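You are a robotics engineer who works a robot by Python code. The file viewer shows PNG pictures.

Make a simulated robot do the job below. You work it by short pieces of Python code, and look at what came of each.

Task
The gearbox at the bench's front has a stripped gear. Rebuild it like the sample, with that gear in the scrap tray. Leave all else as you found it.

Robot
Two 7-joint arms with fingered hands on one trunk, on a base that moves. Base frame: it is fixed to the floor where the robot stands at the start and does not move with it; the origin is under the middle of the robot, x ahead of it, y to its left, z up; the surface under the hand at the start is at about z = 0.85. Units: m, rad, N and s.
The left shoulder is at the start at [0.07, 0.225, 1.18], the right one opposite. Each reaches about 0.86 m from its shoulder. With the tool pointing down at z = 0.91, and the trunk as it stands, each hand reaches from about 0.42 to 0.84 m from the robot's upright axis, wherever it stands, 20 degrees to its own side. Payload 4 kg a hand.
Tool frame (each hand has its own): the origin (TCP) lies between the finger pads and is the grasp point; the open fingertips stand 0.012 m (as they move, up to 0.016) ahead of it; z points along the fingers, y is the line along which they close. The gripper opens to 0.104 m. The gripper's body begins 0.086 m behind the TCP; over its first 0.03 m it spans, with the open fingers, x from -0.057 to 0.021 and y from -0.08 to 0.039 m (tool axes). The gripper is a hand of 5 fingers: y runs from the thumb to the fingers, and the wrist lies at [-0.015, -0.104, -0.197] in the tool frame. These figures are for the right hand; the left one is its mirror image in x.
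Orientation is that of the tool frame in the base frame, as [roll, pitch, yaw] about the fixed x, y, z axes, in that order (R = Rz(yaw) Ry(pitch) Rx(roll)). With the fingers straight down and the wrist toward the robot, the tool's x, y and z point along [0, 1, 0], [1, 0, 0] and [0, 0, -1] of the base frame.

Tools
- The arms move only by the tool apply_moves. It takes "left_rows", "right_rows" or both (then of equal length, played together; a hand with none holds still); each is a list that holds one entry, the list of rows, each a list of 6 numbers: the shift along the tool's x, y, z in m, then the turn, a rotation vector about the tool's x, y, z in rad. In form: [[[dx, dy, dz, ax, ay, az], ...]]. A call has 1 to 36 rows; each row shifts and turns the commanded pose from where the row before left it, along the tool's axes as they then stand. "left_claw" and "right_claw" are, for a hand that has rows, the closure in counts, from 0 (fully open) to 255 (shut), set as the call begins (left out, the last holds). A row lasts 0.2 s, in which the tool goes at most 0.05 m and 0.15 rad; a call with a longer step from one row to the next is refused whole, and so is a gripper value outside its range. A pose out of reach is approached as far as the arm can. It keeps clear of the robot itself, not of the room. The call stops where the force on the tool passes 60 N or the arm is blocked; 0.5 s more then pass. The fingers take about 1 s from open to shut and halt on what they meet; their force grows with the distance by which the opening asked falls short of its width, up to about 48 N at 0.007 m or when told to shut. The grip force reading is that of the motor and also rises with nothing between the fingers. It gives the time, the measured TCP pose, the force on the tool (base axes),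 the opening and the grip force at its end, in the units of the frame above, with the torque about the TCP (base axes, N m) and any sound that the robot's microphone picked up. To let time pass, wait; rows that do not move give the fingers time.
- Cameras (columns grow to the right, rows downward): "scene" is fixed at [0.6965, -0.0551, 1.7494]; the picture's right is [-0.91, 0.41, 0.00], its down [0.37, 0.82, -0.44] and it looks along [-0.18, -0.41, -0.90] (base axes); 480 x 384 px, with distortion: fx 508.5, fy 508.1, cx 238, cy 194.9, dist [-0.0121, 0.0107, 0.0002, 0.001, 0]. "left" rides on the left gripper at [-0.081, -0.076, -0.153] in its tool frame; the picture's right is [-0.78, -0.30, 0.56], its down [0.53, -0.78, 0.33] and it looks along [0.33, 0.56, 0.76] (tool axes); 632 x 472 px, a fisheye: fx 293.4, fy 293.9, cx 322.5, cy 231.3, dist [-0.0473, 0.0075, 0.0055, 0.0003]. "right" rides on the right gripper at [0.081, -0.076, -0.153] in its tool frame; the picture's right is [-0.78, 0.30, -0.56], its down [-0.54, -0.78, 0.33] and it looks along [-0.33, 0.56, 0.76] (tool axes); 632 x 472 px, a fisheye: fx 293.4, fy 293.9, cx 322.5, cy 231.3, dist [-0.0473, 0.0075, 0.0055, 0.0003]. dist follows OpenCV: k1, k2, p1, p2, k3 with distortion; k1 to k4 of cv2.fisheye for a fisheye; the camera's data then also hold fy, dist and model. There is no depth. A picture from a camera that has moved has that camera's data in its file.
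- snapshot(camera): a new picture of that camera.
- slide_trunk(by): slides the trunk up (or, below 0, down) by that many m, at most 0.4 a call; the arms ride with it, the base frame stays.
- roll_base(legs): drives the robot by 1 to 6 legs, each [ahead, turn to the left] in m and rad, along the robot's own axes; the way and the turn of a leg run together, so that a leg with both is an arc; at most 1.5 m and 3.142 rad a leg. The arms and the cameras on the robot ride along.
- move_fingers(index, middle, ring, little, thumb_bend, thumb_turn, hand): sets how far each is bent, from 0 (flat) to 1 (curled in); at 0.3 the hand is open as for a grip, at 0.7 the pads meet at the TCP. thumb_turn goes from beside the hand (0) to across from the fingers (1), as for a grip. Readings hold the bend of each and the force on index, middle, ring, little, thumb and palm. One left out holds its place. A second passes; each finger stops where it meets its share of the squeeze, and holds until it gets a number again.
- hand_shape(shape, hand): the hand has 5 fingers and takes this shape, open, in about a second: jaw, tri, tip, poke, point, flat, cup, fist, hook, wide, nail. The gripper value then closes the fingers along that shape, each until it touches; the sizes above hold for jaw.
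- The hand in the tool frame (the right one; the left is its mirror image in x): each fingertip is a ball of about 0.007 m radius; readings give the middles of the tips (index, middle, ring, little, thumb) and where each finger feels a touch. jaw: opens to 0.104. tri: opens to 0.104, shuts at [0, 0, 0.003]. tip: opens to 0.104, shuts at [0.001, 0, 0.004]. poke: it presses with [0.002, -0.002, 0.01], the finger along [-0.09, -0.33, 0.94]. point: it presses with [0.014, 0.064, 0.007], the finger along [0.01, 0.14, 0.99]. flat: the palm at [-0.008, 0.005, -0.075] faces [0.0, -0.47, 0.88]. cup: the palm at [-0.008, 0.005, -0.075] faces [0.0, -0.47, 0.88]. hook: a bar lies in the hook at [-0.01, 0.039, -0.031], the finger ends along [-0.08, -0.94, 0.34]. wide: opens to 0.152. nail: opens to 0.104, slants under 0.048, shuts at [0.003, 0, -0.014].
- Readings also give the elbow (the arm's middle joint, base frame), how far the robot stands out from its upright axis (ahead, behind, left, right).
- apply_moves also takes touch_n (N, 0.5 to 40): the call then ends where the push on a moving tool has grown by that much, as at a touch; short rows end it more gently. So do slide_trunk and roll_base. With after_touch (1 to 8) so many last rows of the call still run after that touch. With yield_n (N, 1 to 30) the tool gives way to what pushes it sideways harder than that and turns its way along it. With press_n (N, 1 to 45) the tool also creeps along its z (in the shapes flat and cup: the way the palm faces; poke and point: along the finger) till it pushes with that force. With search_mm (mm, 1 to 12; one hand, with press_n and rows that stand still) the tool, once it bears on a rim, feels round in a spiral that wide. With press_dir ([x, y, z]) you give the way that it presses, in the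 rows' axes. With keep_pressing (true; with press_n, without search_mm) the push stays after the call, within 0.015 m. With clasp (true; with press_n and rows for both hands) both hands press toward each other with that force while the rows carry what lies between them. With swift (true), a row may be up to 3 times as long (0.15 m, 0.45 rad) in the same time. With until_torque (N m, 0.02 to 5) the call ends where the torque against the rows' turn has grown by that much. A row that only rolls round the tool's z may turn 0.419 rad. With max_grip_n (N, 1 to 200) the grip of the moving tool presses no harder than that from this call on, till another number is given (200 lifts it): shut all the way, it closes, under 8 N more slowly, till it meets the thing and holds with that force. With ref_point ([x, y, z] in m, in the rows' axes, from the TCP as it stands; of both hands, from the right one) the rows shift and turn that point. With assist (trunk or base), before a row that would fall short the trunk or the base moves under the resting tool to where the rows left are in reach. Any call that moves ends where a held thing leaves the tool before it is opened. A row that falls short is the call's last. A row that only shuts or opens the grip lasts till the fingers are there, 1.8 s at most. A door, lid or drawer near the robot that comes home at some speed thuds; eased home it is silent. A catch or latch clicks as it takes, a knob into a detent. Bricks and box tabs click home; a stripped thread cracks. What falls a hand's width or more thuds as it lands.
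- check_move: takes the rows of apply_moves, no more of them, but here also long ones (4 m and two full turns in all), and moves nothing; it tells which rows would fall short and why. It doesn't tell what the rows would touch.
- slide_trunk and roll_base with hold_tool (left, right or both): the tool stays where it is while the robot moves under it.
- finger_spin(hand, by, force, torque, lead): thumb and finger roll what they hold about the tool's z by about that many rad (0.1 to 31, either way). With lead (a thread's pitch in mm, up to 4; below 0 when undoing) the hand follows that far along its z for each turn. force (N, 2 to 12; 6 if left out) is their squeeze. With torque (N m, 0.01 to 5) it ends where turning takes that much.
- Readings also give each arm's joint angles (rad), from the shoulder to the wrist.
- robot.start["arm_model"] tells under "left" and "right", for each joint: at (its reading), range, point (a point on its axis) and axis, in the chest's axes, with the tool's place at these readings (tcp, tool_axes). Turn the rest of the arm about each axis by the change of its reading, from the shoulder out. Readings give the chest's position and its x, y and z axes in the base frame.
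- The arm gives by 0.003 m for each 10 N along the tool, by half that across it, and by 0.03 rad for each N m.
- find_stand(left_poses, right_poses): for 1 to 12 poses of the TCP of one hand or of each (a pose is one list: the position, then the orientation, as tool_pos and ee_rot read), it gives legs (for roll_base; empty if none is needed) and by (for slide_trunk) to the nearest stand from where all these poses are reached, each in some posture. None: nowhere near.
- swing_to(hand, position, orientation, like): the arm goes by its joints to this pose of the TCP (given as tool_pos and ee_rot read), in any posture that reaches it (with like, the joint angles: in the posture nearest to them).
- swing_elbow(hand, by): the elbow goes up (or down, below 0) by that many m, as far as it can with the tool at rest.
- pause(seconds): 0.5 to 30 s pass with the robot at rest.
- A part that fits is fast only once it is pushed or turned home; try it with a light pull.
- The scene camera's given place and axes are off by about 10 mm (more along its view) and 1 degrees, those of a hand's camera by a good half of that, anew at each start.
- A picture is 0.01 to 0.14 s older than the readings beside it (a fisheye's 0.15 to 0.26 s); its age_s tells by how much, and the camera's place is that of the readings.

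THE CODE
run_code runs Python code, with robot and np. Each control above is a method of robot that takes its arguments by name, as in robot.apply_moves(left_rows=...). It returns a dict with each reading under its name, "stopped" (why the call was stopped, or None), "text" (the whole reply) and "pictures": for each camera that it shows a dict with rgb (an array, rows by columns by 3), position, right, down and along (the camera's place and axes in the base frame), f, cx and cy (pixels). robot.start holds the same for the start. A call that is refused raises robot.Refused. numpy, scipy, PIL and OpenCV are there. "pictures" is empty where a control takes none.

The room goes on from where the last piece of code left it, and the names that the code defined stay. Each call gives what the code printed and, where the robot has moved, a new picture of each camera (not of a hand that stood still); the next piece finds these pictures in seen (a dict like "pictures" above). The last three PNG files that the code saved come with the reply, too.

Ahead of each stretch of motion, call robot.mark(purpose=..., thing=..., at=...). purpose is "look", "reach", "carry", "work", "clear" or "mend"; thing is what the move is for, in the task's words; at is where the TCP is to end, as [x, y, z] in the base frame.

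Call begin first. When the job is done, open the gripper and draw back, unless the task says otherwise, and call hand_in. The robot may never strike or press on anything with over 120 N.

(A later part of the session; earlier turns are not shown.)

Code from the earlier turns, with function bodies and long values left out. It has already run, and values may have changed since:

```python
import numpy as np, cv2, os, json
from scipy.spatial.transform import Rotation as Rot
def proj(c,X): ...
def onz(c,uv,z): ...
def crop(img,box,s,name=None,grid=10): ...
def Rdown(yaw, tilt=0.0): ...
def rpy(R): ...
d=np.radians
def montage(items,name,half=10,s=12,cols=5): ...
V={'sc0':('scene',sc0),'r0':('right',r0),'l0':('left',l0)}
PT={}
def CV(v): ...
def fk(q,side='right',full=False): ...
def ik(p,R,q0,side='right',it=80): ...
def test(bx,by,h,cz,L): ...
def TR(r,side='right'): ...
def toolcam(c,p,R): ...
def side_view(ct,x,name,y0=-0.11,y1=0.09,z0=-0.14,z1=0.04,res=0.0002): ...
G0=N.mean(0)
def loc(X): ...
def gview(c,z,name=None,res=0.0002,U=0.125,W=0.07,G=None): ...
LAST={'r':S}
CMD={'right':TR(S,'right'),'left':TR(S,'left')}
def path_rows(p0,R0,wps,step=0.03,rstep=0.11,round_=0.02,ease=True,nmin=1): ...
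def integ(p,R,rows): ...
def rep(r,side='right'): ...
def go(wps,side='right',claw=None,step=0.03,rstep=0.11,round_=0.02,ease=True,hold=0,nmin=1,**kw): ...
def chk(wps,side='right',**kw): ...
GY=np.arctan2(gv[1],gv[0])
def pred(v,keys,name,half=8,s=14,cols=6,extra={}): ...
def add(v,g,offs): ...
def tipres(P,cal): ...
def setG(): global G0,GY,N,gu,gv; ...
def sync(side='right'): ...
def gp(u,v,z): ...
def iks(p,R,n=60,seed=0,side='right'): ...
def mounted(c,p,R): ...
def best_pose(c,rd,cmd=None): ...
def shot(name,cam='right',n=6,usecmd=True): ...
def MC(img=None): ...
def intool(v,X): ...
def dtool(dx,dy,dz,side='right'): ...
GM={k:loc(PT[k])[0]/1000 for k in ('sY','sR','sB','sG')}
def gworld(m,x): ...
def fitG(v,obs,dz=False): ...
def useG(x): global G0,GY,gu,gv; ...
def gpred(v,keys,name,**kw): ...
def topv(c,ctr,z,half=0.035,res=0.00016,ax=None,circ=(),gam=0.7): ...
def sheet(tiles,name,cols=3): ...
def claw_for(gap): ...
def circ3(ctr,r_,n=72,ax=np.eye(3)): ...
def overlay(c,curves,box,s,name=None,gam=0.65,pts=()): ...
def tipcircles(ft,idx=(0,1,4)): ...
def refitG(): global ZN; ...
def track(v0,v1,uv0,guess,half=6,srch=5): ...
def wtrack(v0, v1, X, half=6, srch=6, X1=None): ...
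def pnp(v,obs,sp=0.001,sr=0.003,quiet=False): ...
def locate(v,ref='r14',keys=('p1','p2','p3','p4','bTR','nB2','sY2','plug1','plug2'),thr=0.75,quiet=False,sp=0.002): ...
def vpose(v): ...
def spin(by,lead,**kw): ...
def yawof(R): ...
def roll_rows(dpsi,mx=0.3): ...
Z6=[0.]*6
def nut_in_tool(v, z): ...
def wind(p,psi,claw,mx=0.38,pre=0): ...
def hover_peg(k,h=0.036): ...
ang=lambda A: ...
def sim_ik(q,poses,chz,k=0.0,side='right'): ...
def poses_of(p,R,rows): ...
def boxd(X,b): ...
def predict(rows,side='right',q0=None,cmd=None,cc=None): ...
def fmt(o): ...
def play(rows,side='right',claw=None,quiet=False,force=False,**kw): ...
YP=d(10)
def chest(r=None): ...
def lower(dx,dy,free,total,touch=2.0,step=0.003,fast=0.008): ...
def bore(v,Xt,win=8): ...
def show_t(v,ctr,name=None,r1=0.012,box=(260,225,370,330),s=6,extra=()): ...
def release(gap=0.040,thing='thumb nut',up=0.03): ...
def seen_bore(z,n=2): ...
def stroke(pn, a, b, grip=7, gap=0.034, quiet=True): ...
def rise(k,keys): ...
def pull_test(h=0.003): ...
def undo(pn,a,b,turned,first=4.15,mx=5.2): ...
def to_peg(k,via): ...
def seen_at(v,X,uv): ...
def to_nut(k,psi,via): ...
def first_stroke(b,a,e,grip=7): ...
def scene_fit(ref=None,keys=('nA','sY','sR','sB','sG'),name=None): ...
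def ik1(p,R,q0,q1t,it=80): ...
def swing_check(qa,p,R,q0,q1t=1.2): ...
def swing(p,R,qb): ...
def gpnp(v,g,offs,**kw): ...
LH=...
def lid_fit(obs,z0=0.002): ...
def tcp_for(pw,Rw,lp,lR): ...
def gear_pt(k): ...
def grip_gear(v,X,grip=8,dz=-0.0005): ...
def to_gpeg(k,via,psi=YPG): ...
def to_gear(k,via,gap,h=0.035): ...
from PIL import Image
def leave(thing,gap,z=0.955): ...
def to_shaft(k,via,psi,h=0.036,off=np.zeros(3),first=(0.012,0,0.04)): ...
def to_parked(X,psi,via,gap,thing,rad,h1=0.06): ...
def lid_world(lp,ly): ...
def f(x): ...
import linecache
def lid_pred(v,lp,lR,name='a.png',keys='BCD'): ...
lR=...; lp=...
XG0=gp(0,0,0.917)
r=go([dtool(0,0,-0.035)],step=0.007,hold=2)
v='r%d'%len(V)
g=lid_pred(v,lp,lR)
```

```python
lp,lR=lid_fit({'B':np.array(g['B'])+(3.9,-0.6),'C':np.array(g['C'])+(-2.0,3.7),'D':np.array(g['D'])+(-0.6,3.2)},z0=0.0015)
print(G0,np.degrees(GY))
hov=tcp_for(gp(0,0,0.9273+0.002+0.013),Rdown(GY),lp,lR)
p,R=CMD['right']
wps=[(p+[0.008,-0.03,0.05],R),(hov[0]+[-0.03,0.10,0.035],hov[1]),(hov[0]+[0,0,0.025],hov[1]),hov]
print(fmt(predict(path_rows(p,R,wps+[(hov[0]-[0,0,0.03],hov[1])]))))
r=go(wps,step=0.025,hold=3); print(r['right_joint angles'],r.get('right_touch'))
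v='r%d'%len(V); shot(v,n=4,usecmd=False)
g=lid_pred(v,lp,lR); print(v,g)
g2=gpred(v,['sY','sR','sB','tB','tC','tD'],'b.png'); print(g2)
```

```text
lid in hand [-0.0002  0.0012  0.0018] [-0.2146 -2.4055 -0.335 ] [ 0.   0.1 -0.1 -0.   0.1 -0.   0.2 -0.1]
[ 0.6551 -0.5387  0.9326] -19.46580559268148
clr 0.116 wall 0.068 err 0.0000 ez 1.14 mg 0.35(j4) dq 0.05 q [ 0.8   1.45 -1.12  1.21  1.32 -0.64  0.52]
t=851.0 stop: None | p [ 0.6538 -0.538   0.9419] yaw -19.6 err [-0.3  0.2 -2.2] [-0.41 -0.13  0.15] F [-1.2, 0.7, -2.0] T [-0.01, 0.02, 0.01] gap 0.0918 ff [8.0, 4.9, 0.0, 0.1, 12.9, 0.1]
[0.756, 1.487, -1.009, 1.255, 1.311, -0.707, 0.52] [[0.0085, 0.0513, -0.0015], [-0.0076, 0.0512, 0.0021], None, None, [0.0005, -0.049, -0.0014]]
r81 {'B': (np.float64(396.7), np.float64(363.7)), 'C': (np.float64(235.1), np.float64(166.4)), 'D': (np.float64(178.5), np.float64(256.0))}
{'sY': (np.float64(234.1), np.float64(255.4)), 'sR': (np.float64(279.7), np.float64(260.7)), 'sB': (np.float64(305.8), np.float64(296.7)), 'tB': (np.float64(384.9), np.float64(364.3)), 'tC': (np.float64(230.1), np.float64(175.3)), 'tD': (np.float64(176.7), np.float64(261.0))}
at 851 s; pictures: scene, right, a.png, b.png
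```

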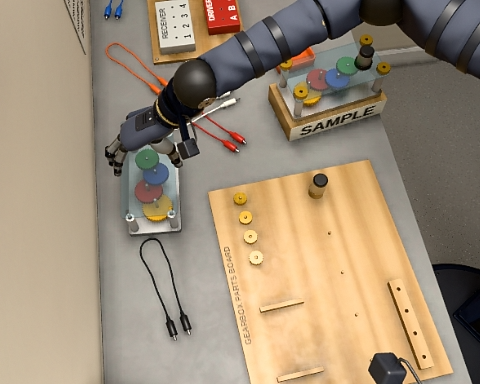

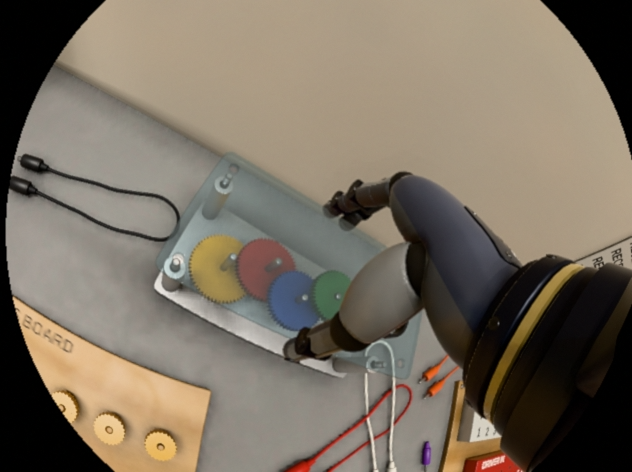

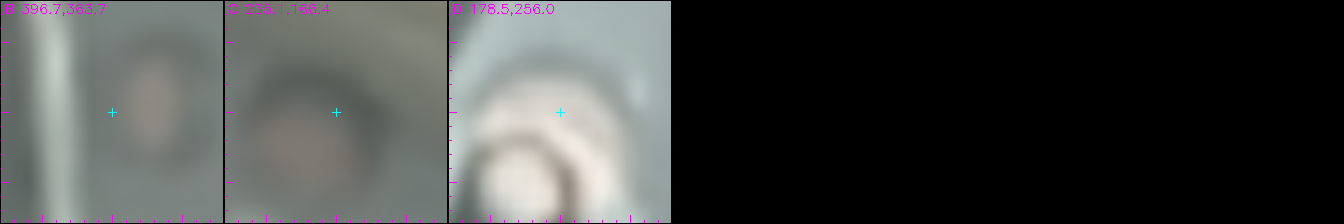

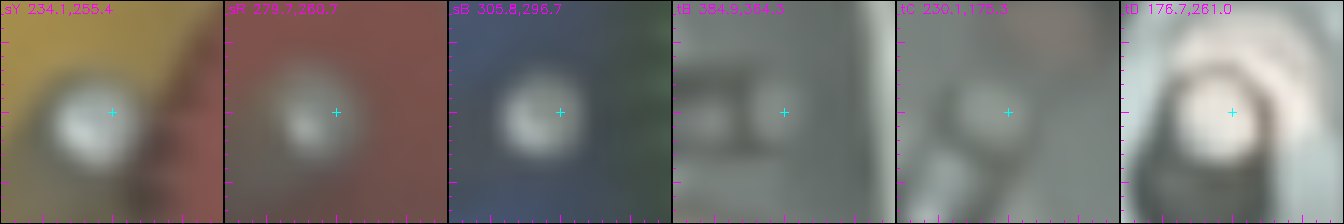

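```python
lp,lR=lid_fit({'B':np.array(g['B'])+(3.0,-0.6),'C':np.array(g['C'])+(-2.0,2.4),'D':np.array(g['D'])+(-0.6,2.4)},z0=0.0015)
gpnp(v,g2,{'sY':(-1.0,0.6),'sR':(-1.3,0.1),'sB':(-1.2,0.1),'tB':(-0.8,-0.3),'tC':(-1.1,-0.1),'tD':(-0.9,0.4)})
def lid_vs_box(v,lp,lR):
    T={k:intool(v,gp(*GM['t'+k]))[0] for k in 'ABCD'}
    o=np.mean(list(T.values()),0); ex=(T['C']+T['D']-T['A']-T['B']); ex/=np.linalg.norm(ex); ey=T['A']+T['C']-T['B']-T['D']; ey-=ex*(ex@ey); ey/=np.linalg.norm(ey)
    Rb=np.c_[ex,ey,np.cross(ex,ey)]
    for k in 'ABCD': print(k,'hole minus stud top (box axes, z down) mm',np.round(1000*Rb.T@(lp+lR@LH[k]-T[k]),1))
    return o,Rb
o,Rb=lid_vs_box(v,lp,lR); print(o,np.degrees(Rot.from_matrix(Rb).as_rotvec()))
print(CMD['right'][0],LAST['r']['right_tool_pos'])
```

```text
lid in hand [-0.0001  0.0009  0.0015] [ 0.131  -4.0293 -0.7528] [-0.  -0.   0.1  0.  -0.   0.   0.   0.1]
r81 dv [ 0.2 -0.3  0.4 -0.9 -0.3 -2.5] res [-0.  -0.4  0.2  0.   0.2 -0.  -0.1  0.2 -0.1  0.3 -0.1 -0. ]
A hole minus stud top (box axes, z down) mm [ -0.3   0.5 -16.8]
B hole minus stud top (box axes, z down) mm [ -0.8   0.5 -16.9]
C hole minus stud top (box axes, z down) mm [ -0.4  -0.8 -10.7]
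D hole minus stud top (box axes, z down) mm [ -0.9  -0.8 -10.8]
[-0.      0.0011  0.0153] [ 0.083  -2.0367 -0.3239]
[ 0.6541 -0.5382  0.9441] [0.6538, -0.538, 0.9419]
at 851 s; pictures: none, as the robot has not moved
```

```python
lR2=Rot.from_rotvec([0,d(-0.3),d(-0.05)]).as_matrix()@lR
Rr=Rb@lR2.T; p,R=CMD['right']
def tgt(h): return (p+R@(o-Rb@np.array([0,0,h])-Rr@lp),R@Rr)
rows=path_rows(p,R,[tgt(0.006)],0.005,0.02,0,False)+path_rows(*tgt(0.006),[tgt(-0.0135)],0.0025,0.05,0,False)+[Z6]*2
r=play(rows,touch_n=4); print(r.get('right_touch'))
v='r%d'%len(V); shot(v,n=3,usecmd=False)
g=lid_pred(v,lp,lR); print(v,g)
g2=gpred(v,['sY','sR','sB','tB','tC','tD'],'b.png'); print(g2)
crop(V[v][1]['rgb'],(130,120,450,410),3,'c.png',20)
```

```text
t=854.1 stop: stopped in row 13 (right hand): the force on the tool changed by as much as | p [ 0.6542 -0.5369  0.9203] yaw -20.4 err [-0.1  0.6 -0.1] [-0.02  0.44 -0.12] F [-0.3, -0.2, 1.6] T [0.03, 0.1, 0.05] gap 0.0924 ff [8.6, 4.8, 0.0, 0.0, 13.9, 0.0]
[[0.0093, 0.0509, -0.002], [-0.0084, 0.0506, 0.0014], None, None, [0.0003, -0.049, -0.0009]]
r82 {'B': (np.float64(399.7), np.float64(363.1)), 'C': (np.float64(233.1), np.float64(168.8)), 'D': (np.float64(177.9), np.float64(258.4))}
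{'sY': (np.float64(243.9), np.float64(248.5)), 'sR': (np.float64(293.8), np.float64(253.4)), 'sB': (np.float64(323.2), np.float64(291.8)), 'tB': (np.float64(409.2), np.float64(362.3)), 'tC': (np.float64(237.6), np.float64(162.5)), 'tD': (np.float64(180.2), np.float64(255.2))}
at 854 s; pictures: scene, right, a.png, b.png, c.png
```

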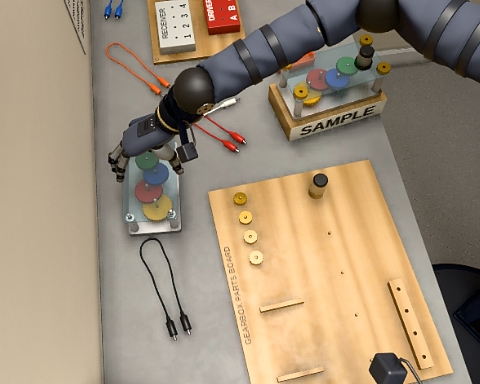

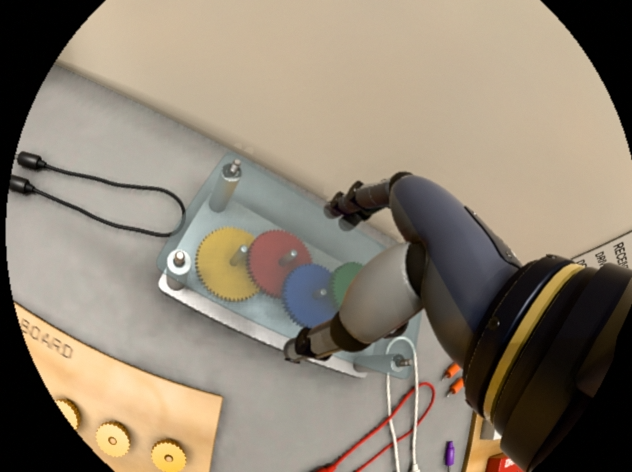

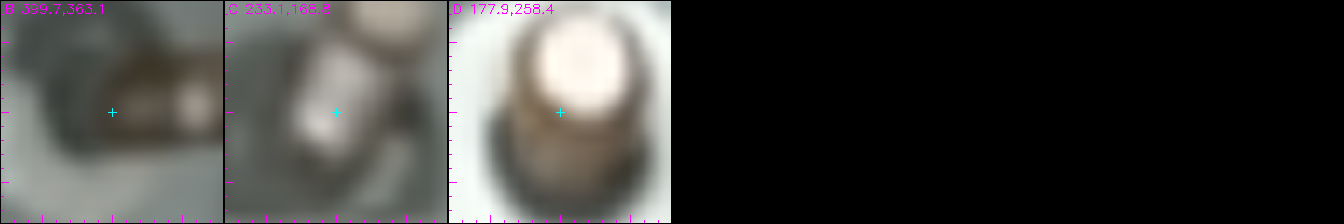

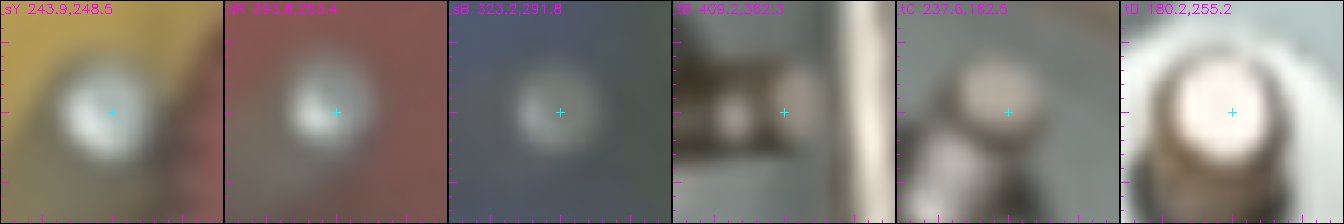

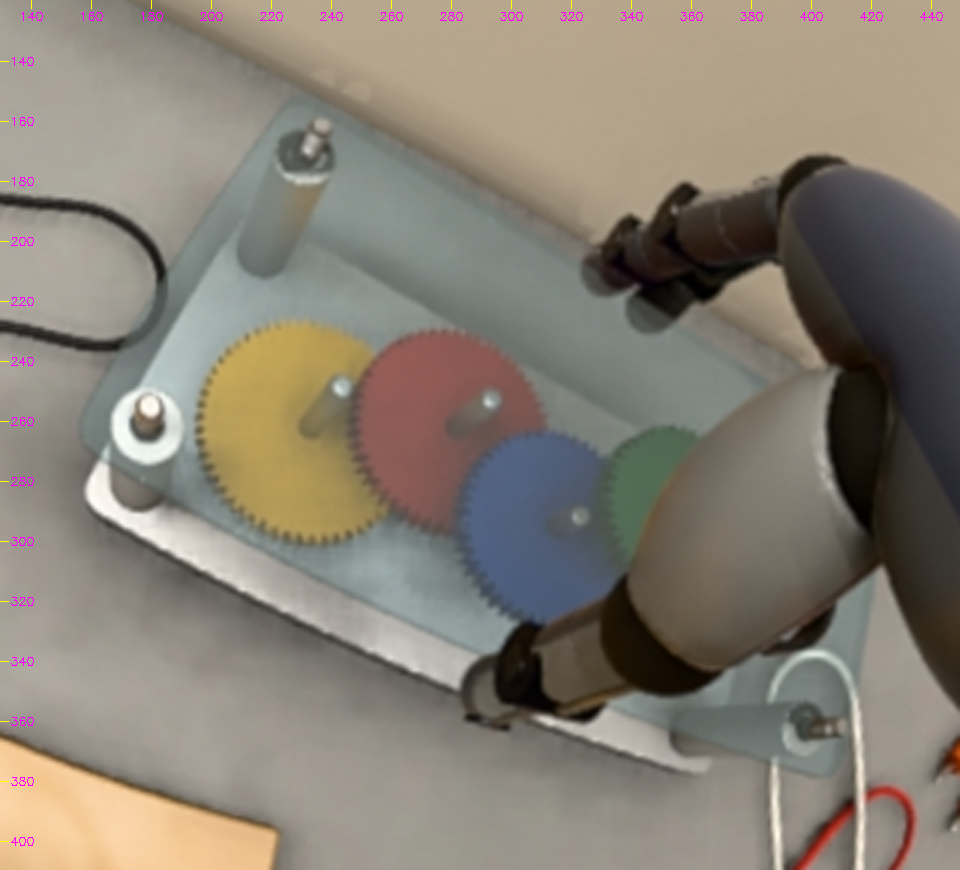

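```python
p,R=CMD['right']
r=play(path_rows(p,R,[(p-[0,0,0.003],R)],0.001,0.05,0,False)+[Z6]*2,touch_n=3); print(r.get('right_mean force'),r.get('right_touch'))
```

```text
t=855.5 stop: stopped in row 4 (right hand): the force on the tool changed by as much as  | p [ 0.6541 -0.537   0.9202] yaw -20.4 err [-0.2  0.5 -0. ] [-0.02  0.44 -0.12] F [0.4, -1.2, 2.0] T [0.06, 0.12, 0.03] gap 0.0925 ff [8.7, 5.1, 0.1, 0.0, 13.6, 0.1]
None [[0.0087, 0.051, -0.0024], [-0.0074, 0.0502, 0.0017], None, None, [-0.0001, -0.0493, -0.0015]]
at 855 s; pictures: scene
```

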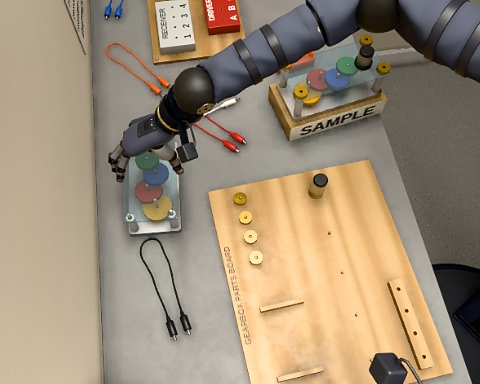

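```python
p,R=CMD['right']; robot.mark(purpose='clear',thing='lid',at=[float(p[0]),float(p[1]),0.965])
r=play([Z6]*2,claw=0); print(r['right_fingertips'],r.get('right_touch'))
r=go([(p+[0,0,0.02],R),(np.r_[p[:2],0.965],Rdown(GY))],step=0.012,hold=2)
v='r%d'%len(V); shot(v,n=4,usecmd=False)
g2=gpred(v,['sY','sR','sB','tB','tC','tD'],'b.png'); print(v,g2)
def lid_curves(z):
    t=np.linspace(0,1,40); P=[(-0.1,-0.05),(0.1,-0.05),(0.1,0.05),(-0.1,0.05),(-0.1,-0.05)]
    return [np.array([gp(a[0]+(b[0]-a[0])*s,a[1]+(b[1]-a[1])*s,z) for s in t]) for a,b in zip(P,P[1:])]
overlay(CV(v),lid_curves(0.9183)+[circ3(gp(*GM['t'+k][:2],0.9183),0.0035,16) for k in 'BCD'],(140,140,420,400),4,'a.png')
```

```text
t=860.8 stop: None | p [ 0.6541 -0.5381  0.9182] yaw -20.4 err [-0.2 -0.6 -2. ] [ 0.03  0.24 -0.13] F [-0.6, 0.1, -0.7] T [0.02, 0.01, 0.03] gap 0.0973 ff [0.1, 0.0, 0.0, 0.0, 0.0, 0.0]
[[0.0085, 0.059, 0.0035], [-0.0091, 0.0586, 0.0046], [-0.0246, -0.006, -0.0559], [-0.0363, -0.0075, -0.0619], [0.0002, -0.06, 0.0006]] None
t=862.6 stop: None | p [ 0.6551 -0.537   0.9654] yaw -19.8 err [0.8 0.5 0.4] [ 0.02  0.21 -0.29] F [-0.1, -1.2, -0.7] T [0.0, -0.02, 0.0] gap 0.0973 ff [0.0, 0.1, 0.0, 0.0, 0.0, 0.0]
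r83 {'sY': (np.float64(224.9), np.float64(263.6)), 'sR': (np.float64(267.0), np.float64(268.5)), 'sB': (np.float64(290.7), np.float64(302.1)), 'tB': (np.float64(363.9), np.float64(366.0)), 'tC': (np.float64(221.7), np.float64(188.5)), 'tD': (np.float64(172.5), np.float64(270.1))}
at 865 s; pictures: scene, right, b.png, a.png
```

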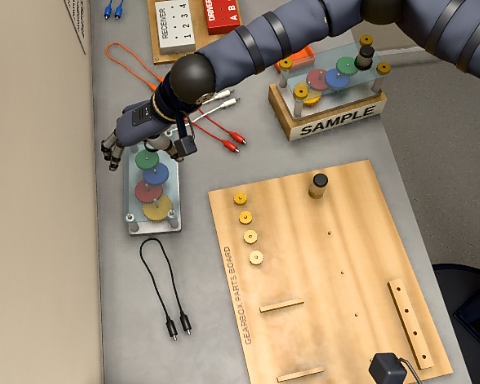

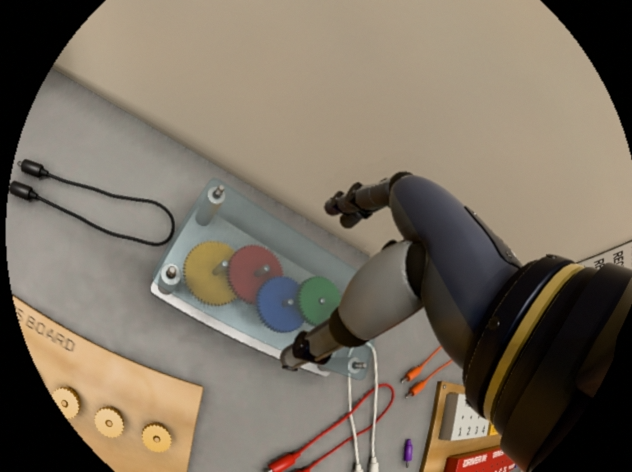

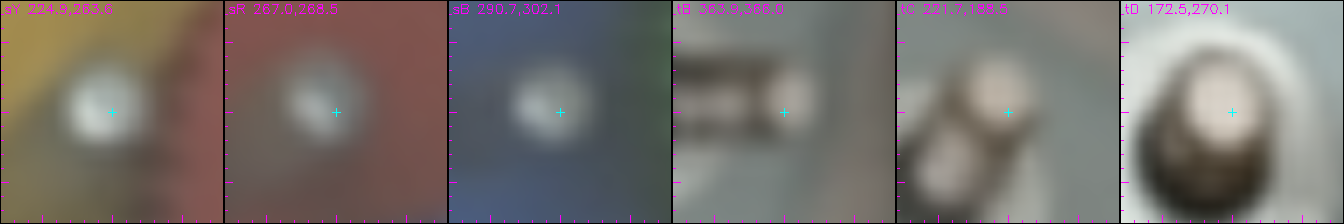

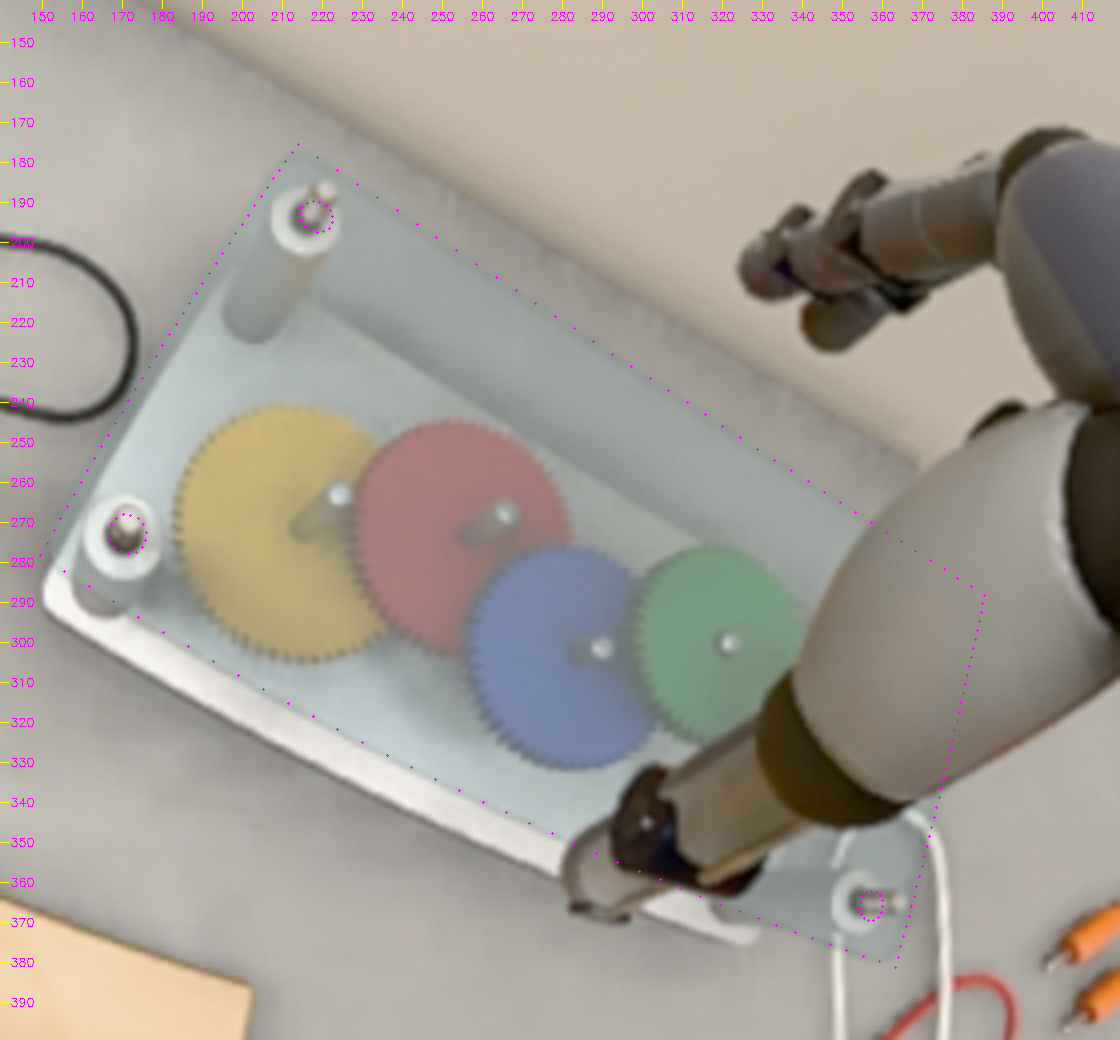

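```python
ZNP=0.8712
def to_pegnut(k,via,psi=YP,h=0.022):
    X=np.r_[PT[k][:2],ZNP]; robot.mark(purpose='reach',thing='thumb nut',at=[float(x) for x in X])
    wps=via+[(X+[0,0,h+0.028],Rdown(psi)),(X+[0,0,h],Rdown(psi))]
    print(fmt(predict(path_rows(*CMD['right'],wps+[(X,Rdown(psi))]))))
    r=go(wps,claw=claw_for(0.036),step=0.028,rstep=0.14,round_=0.015,hold=3); print(r['right_joint angles'],r['right_elbow'])
    v='r%d'%len(V); shot(v,n=3,usecmd=False); Xt=intool(v,X)[0]; print(v,'pred',Xt)
    m=MC(V[v][1]['rgb']); overlay(m,[circ3(Xt,0.012),circ3(Xt,0.003,16),circ3(Xt+[0,0,0.014],0.012)],(265,245,345,325),10,'a.png'); return v,Xt
robot.mark(purpose='reach',thing='thumb nut',at=[float(PT['p1'][0]),float(PT['p1'][1]),ZNP])
r=robot.hand_shape(shape='tip',hand='right'); LAST['r']=r
v,Xt=to_pegnut('p1',[(np.array([0.60,-0.42,0.968]),Rdown(d(-3)))])
```

```text
clr 0.123 wall 0.073 err 0.0000 ez 1.23 mg 0.49(j4) dq 0.05 q [ 0.61  1.56 -1.2   1.97  0.66 -0.57  1.04]
t=869.9 stop: None | p [ 0.5349 -0.3164  0.8916] yaw 9.8 err [-1.8  0.4 -1.6] [ 0.23  0.36 -0.25] F [0.3, -0.4, -0.6] T [0.02, 0.0, 0.02] gap 0.0369 ff [0.0, 0.1, 0.1, 0.1, 0.0, 0.0]
[0.588, 1.602, -1.133, 2.009, 0.742, -0.59, 0.988] [0.2228, -0.5178, 1.2431]
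r84 pred [-0.0006  0.0013  0.0206]
at 870 s; pictures: scene, right, a.png
```

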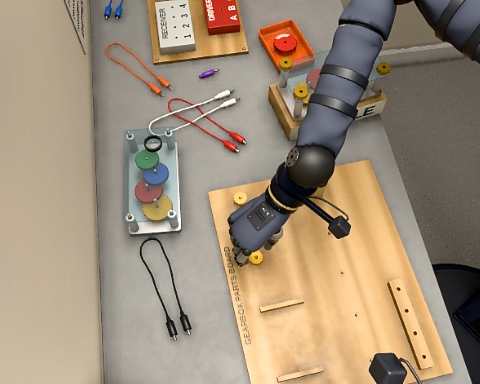

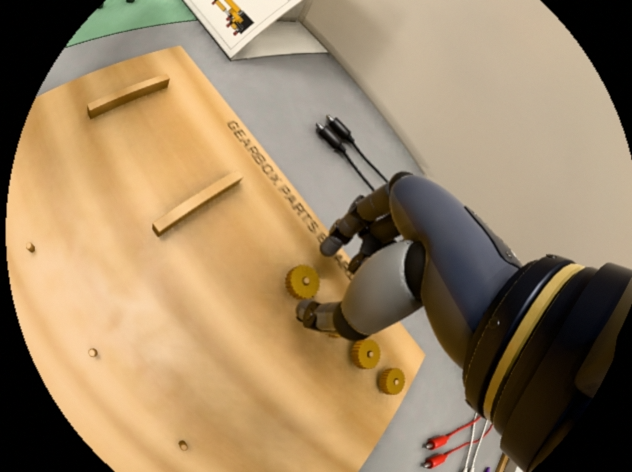

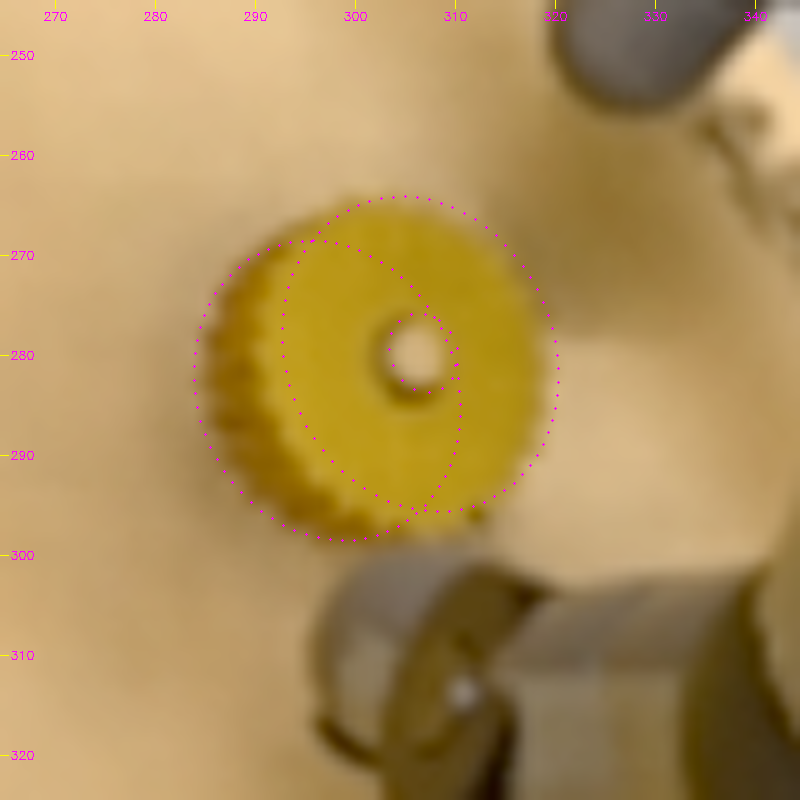

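```python
c=CV('s_l'); ims=[]
for z in (0.868,0.872):
    ims.append(overlay(c,[circ3(np.r_[PT[k][:2],z],0.012,24) for k in ('p1','p2','p3','p4')],(225,187,270,270),11,None))
Image.fromarray(np.hstack(ims)).save('a.png')
c=CV(v); ims=[]
for z in (0.868,0.872):
    ims.append(overlay(c,[circ3(np.r_[PT[k][:2],z],0.012,24) for k in ('p3','p4')]+[circ3(np.r_[PT[k][:2],0.858],0.012,12) for k in ('p3','p4')],(345,330,412,402),9,None))
Image.fromarray(np.hstack(ims)).save('b.png')
crop(V['r63'][1]['rgb'],(0,90,200,400),3,'c.png',20)
```

```text
at 870 s; pictures: a.png, b.png, c.png
```

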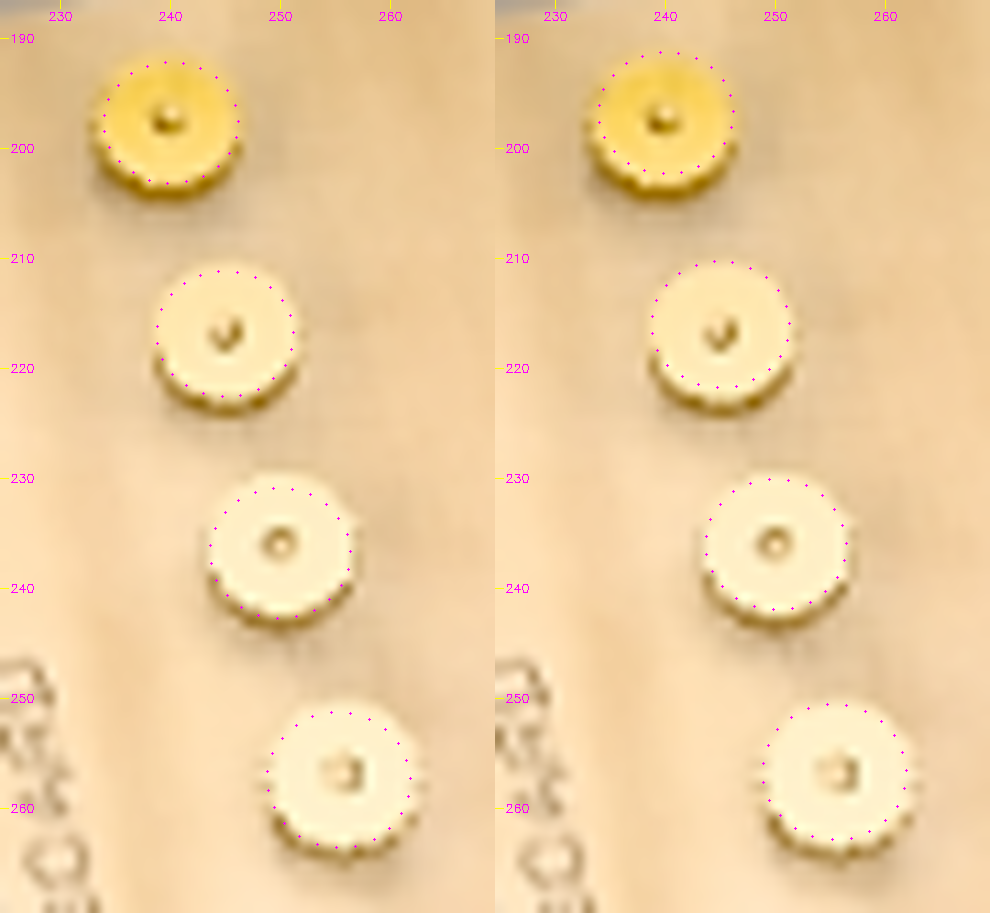

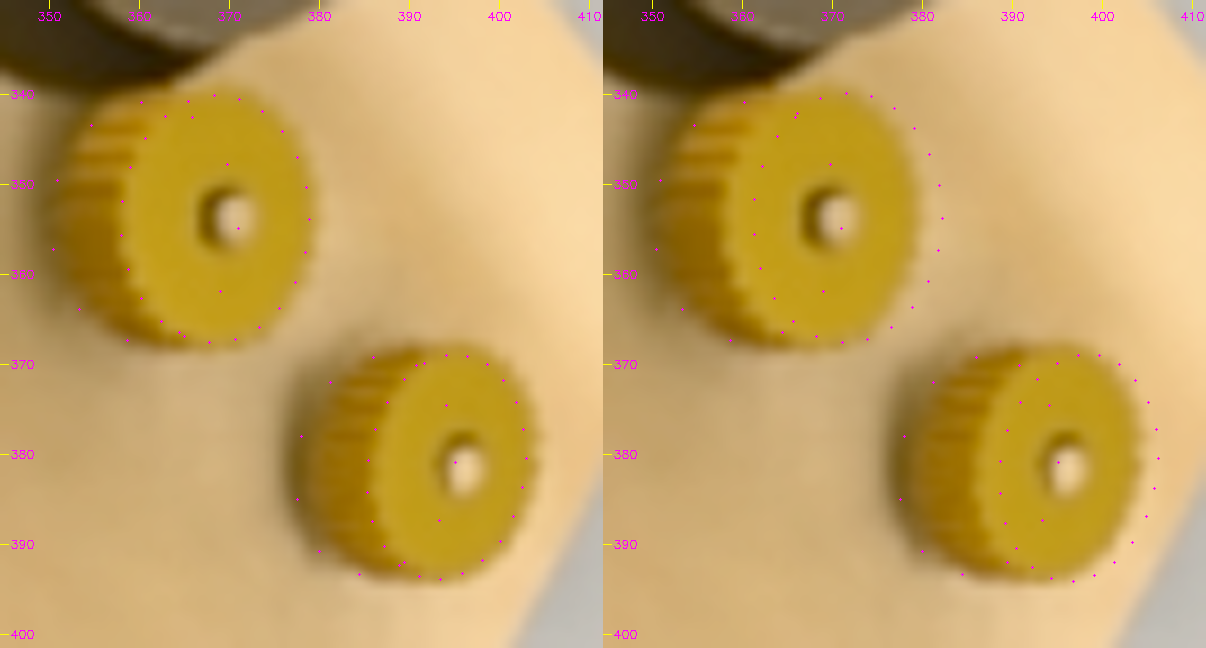

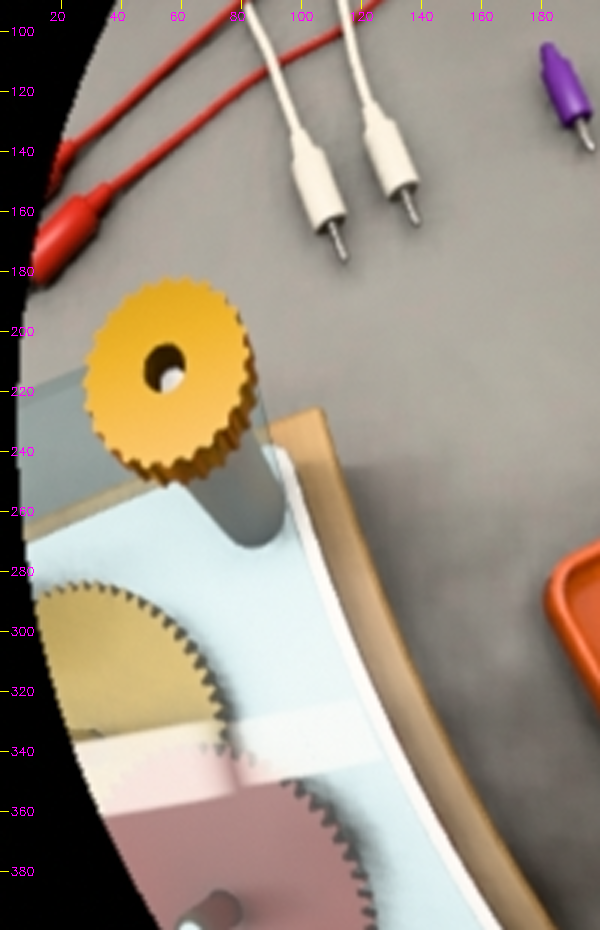

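```python
ZNP=0.8685
EXP=np.array([0.0005,0.0002,0])   # the arm's usual error after a straight descent
def errfix(k=0.7):
    p,R=CMD['right']; e=TR(LAST['r'])[0]-p; x=R.T@((e-EXP)*[1,1,0])*k; return x
def pinch(v,uv,grip=7):
    z=TR(LAST['r'])[0][2]-ZNP; b=onz(MC(),uv,z); f=errfix(); print('nut in tool',b,'fix',f)
    dz=CMD['right'][0][2]-(ZNP+0.0012)
    r=go([dtool(b[0]+f[0],b[1]+f[1],0.008),dtool(b[0]+f[0],b[1]+f[1],dz)],step=0.006,round_=0.001,ease=False,touch_n=4)
    if r['stopped']: raise RuntimeError('touched early')
    r=play([Z6]*4,claw=255,max_grip_n=grip); print([r['right_fingertips'][i] for i in (0,4)],r.get('right_touch'))
    assert 0.015<r['right_finger_gap']<0.027
    return r
def to_stud(k,via,psi,h=0.037):
    X=gp(*GM['t'+k]); robot.mark(purpose='carry',thing='thumb nut',at=[float(X[0]),float(X[1]),0.937])
    p,R=CMD['right']
    wps=[(p+[0,0,0.05],R)]+via+[(X+[0,0,h+0.022],Rdown(psi)),(X+[0,0,h],Rdown(psi))]
    rows=path_rows(p,R,[(p+[0,0,0.018],R)],0.006,0.1,0,False)+path_rows(p+[0,0,0.018],R,wps,0.026,0.13,0.015)+[Z6]*3
    print(len(rows),fmt(predict(rows)))
    r=play(rows); print(r['right_joint angles'],r['right_elbow'],[r['right_fingertips'][i] for i in (0,4)],r.get('right_touch'))
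    v='r%d'%len(V); shot(v,n=4,usecmd=False)
    u,b=bore(v,np.array([0,0,0.0005])); t_=intool(v,X)[0]; print(v,'bore',u,b,'stud',t_,proj(MC(),t_))
    overlay(MC(V[v][1]['rgb']),[circ3(b,0.012),circ3(b,0.003,16),circ3(b+[0,0,0.008],0.012),circ3(t_,0.0025,12)],(270,240,350,315),10,'b.png')
    return v,b
r=pinch(v,(304.7,280.5))
v,b=to_stud('D',[(np.array([0.58,-0.37,0.975]),Rdown(d(25)))],d(40))
g=gpred(v,['tD','sY','sR','sB','sG','tA','tB','tC'],'a.png'); print(g)
```

```text
nut in tool [-0.0003  0.0011  0.0231] fix [ 0.0004 -0.0015 -0.    ]
t=871.7 stop: stopped in row 4 (right hand): the force on the tool changed by as much as  | p [ 0.5361 -0.3162  0.8711] yaw 9.8 err [-0.1  0.5 -0.1] [ 0.22  0.42 -0.25] F [-0.1, 0.9, 0.9] T [0.01, 0.04, 0.04] gap 0.0369 ff [0.1, 0.1, 0.1, 0.1, 0.8, 0.0]
Traceback (most recent call last):
  File "code135", line 24, in <module>
    r=pinch(v,(304.7,280.5))
  File "code135", line 9, in pinch
    if r['stopped']: raise RuntimeError('touched early')
                     ^^^^^^^^^^^^^^^^^^^^^^^^^^^^^^^^^^^
RuntimeError: touched early
at 872 s; pictures: scene, right
```

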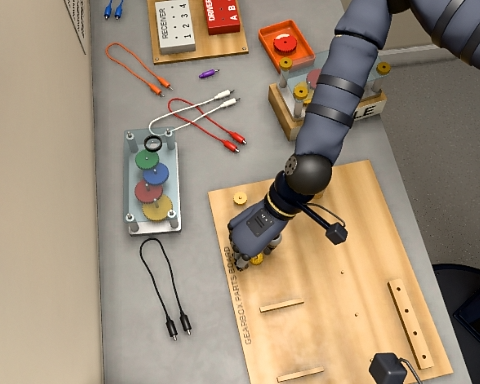

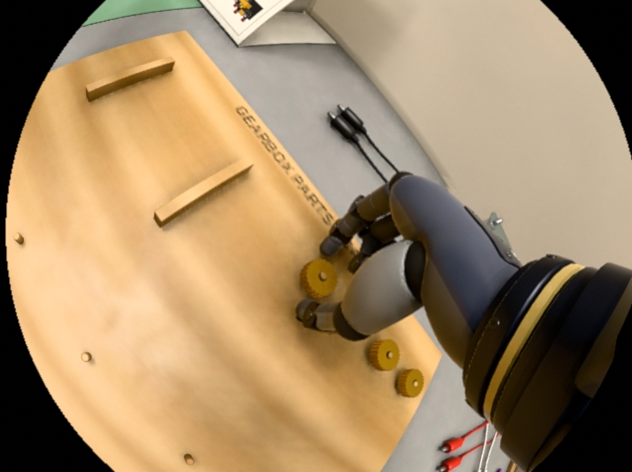

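```python
print([LAST['r']['right_fingertips'][i] for i in (0,4)],LAST['r'].get('right_touch'))
r=play([Z6]*4,claw=255,max_grip_n=7); print([r['right_fingertips'][i] for i in (0,4)],r.get('right_touch'))
v='r%d'%len(V); shot(v,n=2,usecmd=False); crop(V[v][1]['rgb'],(280,225,370,335),8,'a.png',10)
```

```text
[[0.0002, 0.0248, 0.0041], [0.0002, -0.0259, 0.0033]] [None, None, None, None, [0.0043, -0.0307, 0.0126]]
t=874.2 stop: None | p [ 0.5365 -0.3164  0.8711] yaw 9.9 err [ 0.3  0.3 -0.1] [ 0.36  0.27 -0.13] F [1.2, 1.4, 2.5] T [0.03, 0.01, 0.02] gap 0.0219 ff [8.1, 0.0, 0.1, 0.0, 7.1, 0.0]
[[0.0, 0.0167, 0.0041], [-0.0006, -0.0188, 0.0033]] [[0.0009, 0.0146, 0.0051], None, None, None, [0.0013, -0.0146, 0.0036]]
at 874 s; pictures: scene, right, a.png
```

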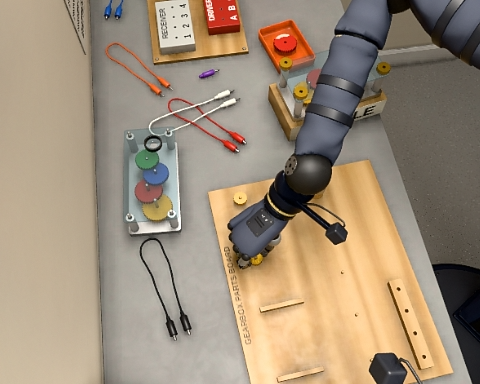

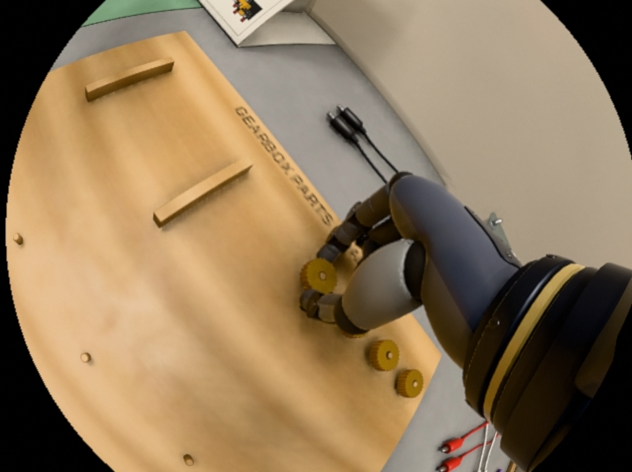

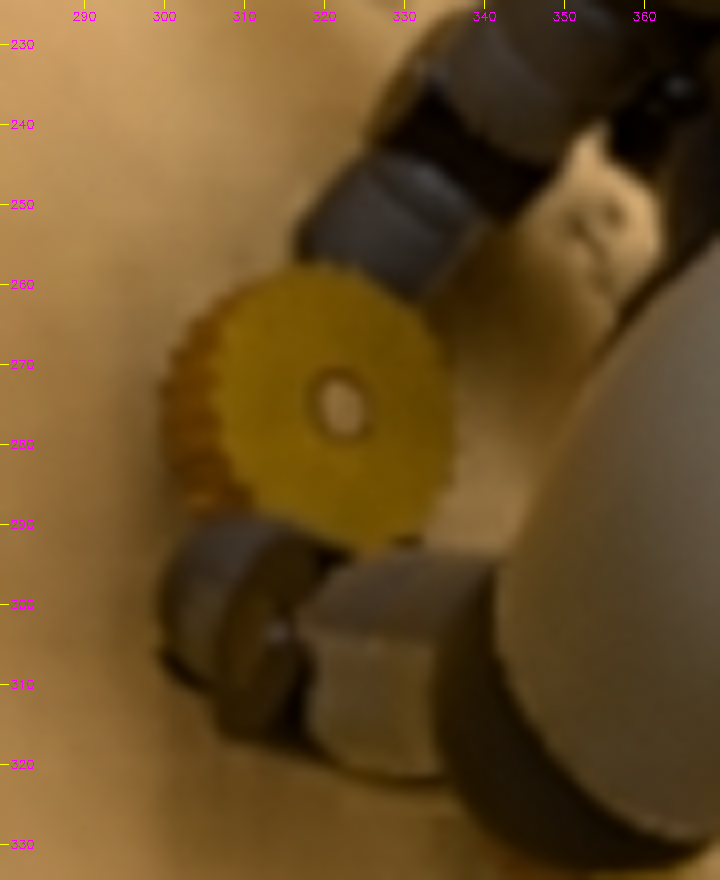

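```python
v,b=to_stud('D',[(np.array([0.58,-0.37,0.975]),Rdown(d(25)))],d(40))
g=gpred(v,['tD','sY','sR','sB','sG','tA','tB','tC'],'a.png'); print(g)
```

```text
18 clr 0.125 wall 0.081 err 0.0000 ez 1.20 mg 0.48(j4) dq 0.15 q [ 0.79  1.38 -0.86  1.13  1.97 -1.   -0.9 ]
t=877.9 stop: None | p [ 0.6502 -0.4439  0.9627] yaw 39.7 err [ 1.6 -0.9 -1.6] [-0.12  0.32 -0.34] F [0.1, 0.2, -1.3] T [0.01, 0.03, 0.01] gap 0.0217 ff [6.3, 0.0, 0.0, 0.0, 6.3, 0.1]
[0.773, 1.363, -0.826, 1.122, 1.939, -1.019, -0.887] [0.2719, -0.4928, 1.1917] [[0.0, 0.0167, 0.0041], [-0.0006, -0.0188, 0.0033]] [[0.0013, 0.0123, 0.0039], None, None, None, [-0.0006, -0.0127, 0.0028]]
r86 bore [322.0719 275.6936] [-0.001  -0.0001  0.0005] stud [ 0.0016 -0.0001  0.0353] [294.2364 283.8576]
{'tD': (np.float64(294.2), np.float64(283.9)), 'sY': (np.float64(321.3), np.float64(322.5)), 'sR': (np.float64(340.7), np.float64(355.4)), 'sB': (np.float64(331.7), np.float64(390.9)), 'sG': (np.float64(349.5), np.float64(414.0)), 'tA': (np.float64(391.2), np.float64(449.5)), 'tB': (np.float64(328.1), np.float64(481.9)), 'tC': (np.float64(365.3), np.float64(279.7))}
at 878 s; pictures: scene, right, b.png, a.png
```

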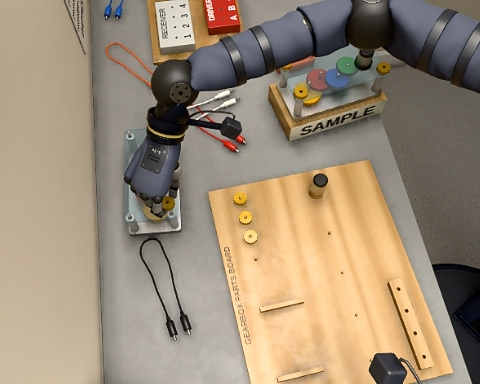

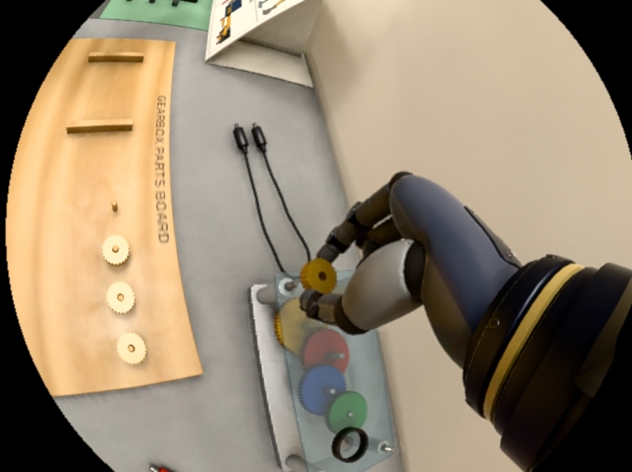

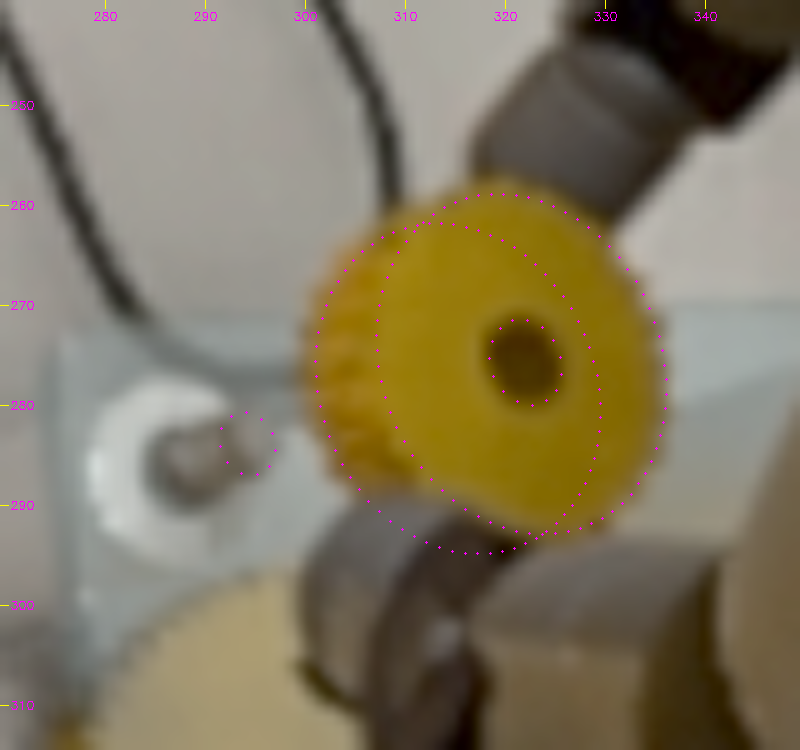

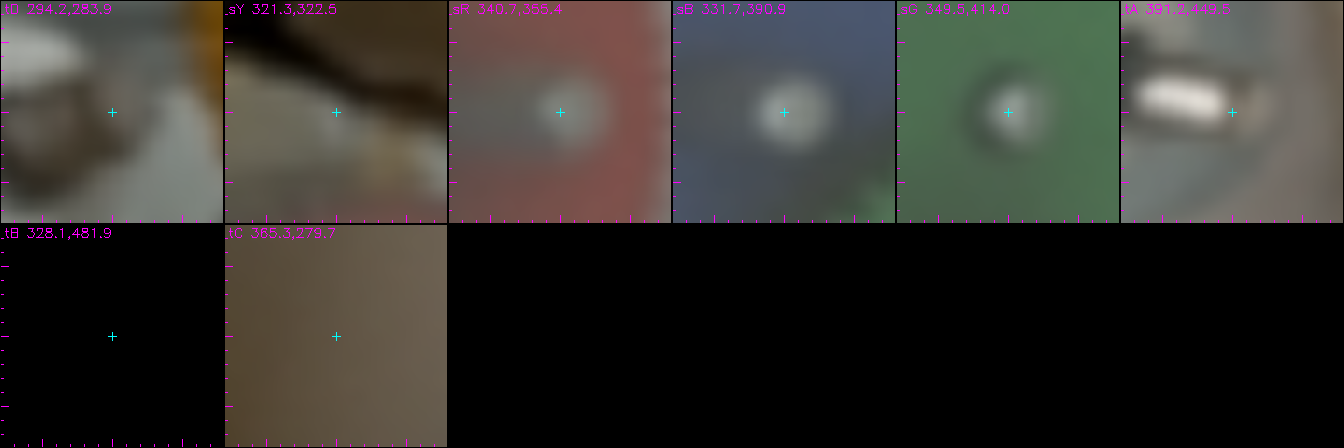

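```python
def onto_stud(v,k,b,g,offs,extra=0.003):
    gpnp(v,g,offs); t_=intool(v,gp(*GM['t'+k]))[0]; f=errfix(); e=t_-b; print('stud',t_,'move',e,'fix',f)
    assert np.hypot(e[0],e[1])<0.004
    r=lower(e[0]+f[0],e[1]+f[1],e[2]-0.012-0.004,e[2]-0.0097+extra,touch=2.5,step=0.002,fast=0.007)
    r=play([Z6]*3,quiet=True); print(r['right_mean force'],r['right_tool_pos'],r.get('right_touch'))
    v='r%d'%len(V); shot(v,n=3,usecmd=False); u,b=bore(v,np.array([0,0,0.0005])); t_=intool(v,gp(*GM['t'+k]))[0]; print(v,'bore',b,'stud',t_)
    overlay(MC(V[v][1]['rgb']),[circ3(b,0.0127),circ3(b,0.003,16),circ3(t_,0.0025,12)],(280,240,350,315),10,'b.png'); return v,b
v,b=onto_stud(v,'D',b,g,{'tD':(0.7,-0.5),'sR':(0.9,0),'sB':(0.9,0),'sG':(0.7,0),'tA':(1.4,-0.6)})
g=gpred(v,['sY','sR','sB','sG','tA','tC'],'a.png'); print(g)
```

```text
r86 dv [-0.1  0.  -0.8  1.   0.  -1.9] res [-0.   0.2 -0.  -0.2  0.  -0.1  0.3 -0.1 -0.3  0.4]
stud [0.0015 0.     0.0344] move [0.0026 0.0001 0.0339] fix [-0.0011  0.0001  0.    ]
t=880.3 stop: stopped in row 8 (right hand): the force on the tool changed by as much as  | p [ 0.649  -0.441   0.9374] yaw 39.7 err [ 1.2  0.8 -0. ] [-0.12  0.32 -0.34] F [-1.1, 1.3, 0.0] T [-0.02, -0.01, 0.02] gap 0.0221 ff [6.6, 0.0, 0.0, 0.1, 6.6, 0.0]
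went down 0.0269
[-1.29, 0.55, 1.18] [0.6487, -0.4412, 0.9375] [[0.0004, 0.0127, 0.0042], None, None, None, [-0.0001, -0.0126, 0.0031]]
r87 bore [-0.0009  0.0003  0.0005] stud [-0.0006 -0.0011  0.01  ]
{'sY': (np.float64(341.0), np.float64(321.7)), 'sR': (np.float64(361.2), np.float64(356.8)), 'sB': (np.float64(352.2), np.float64(395.2)), 'sG': (np.float64(370.2), np.float64(419.1)), 'tA': (np.float64(412.5), np.float64(454.6)), 'tC': (np.float64(386.1), np.float64(275.3))}
at 881 s; pictures: scene, right, b.png, a.png
```

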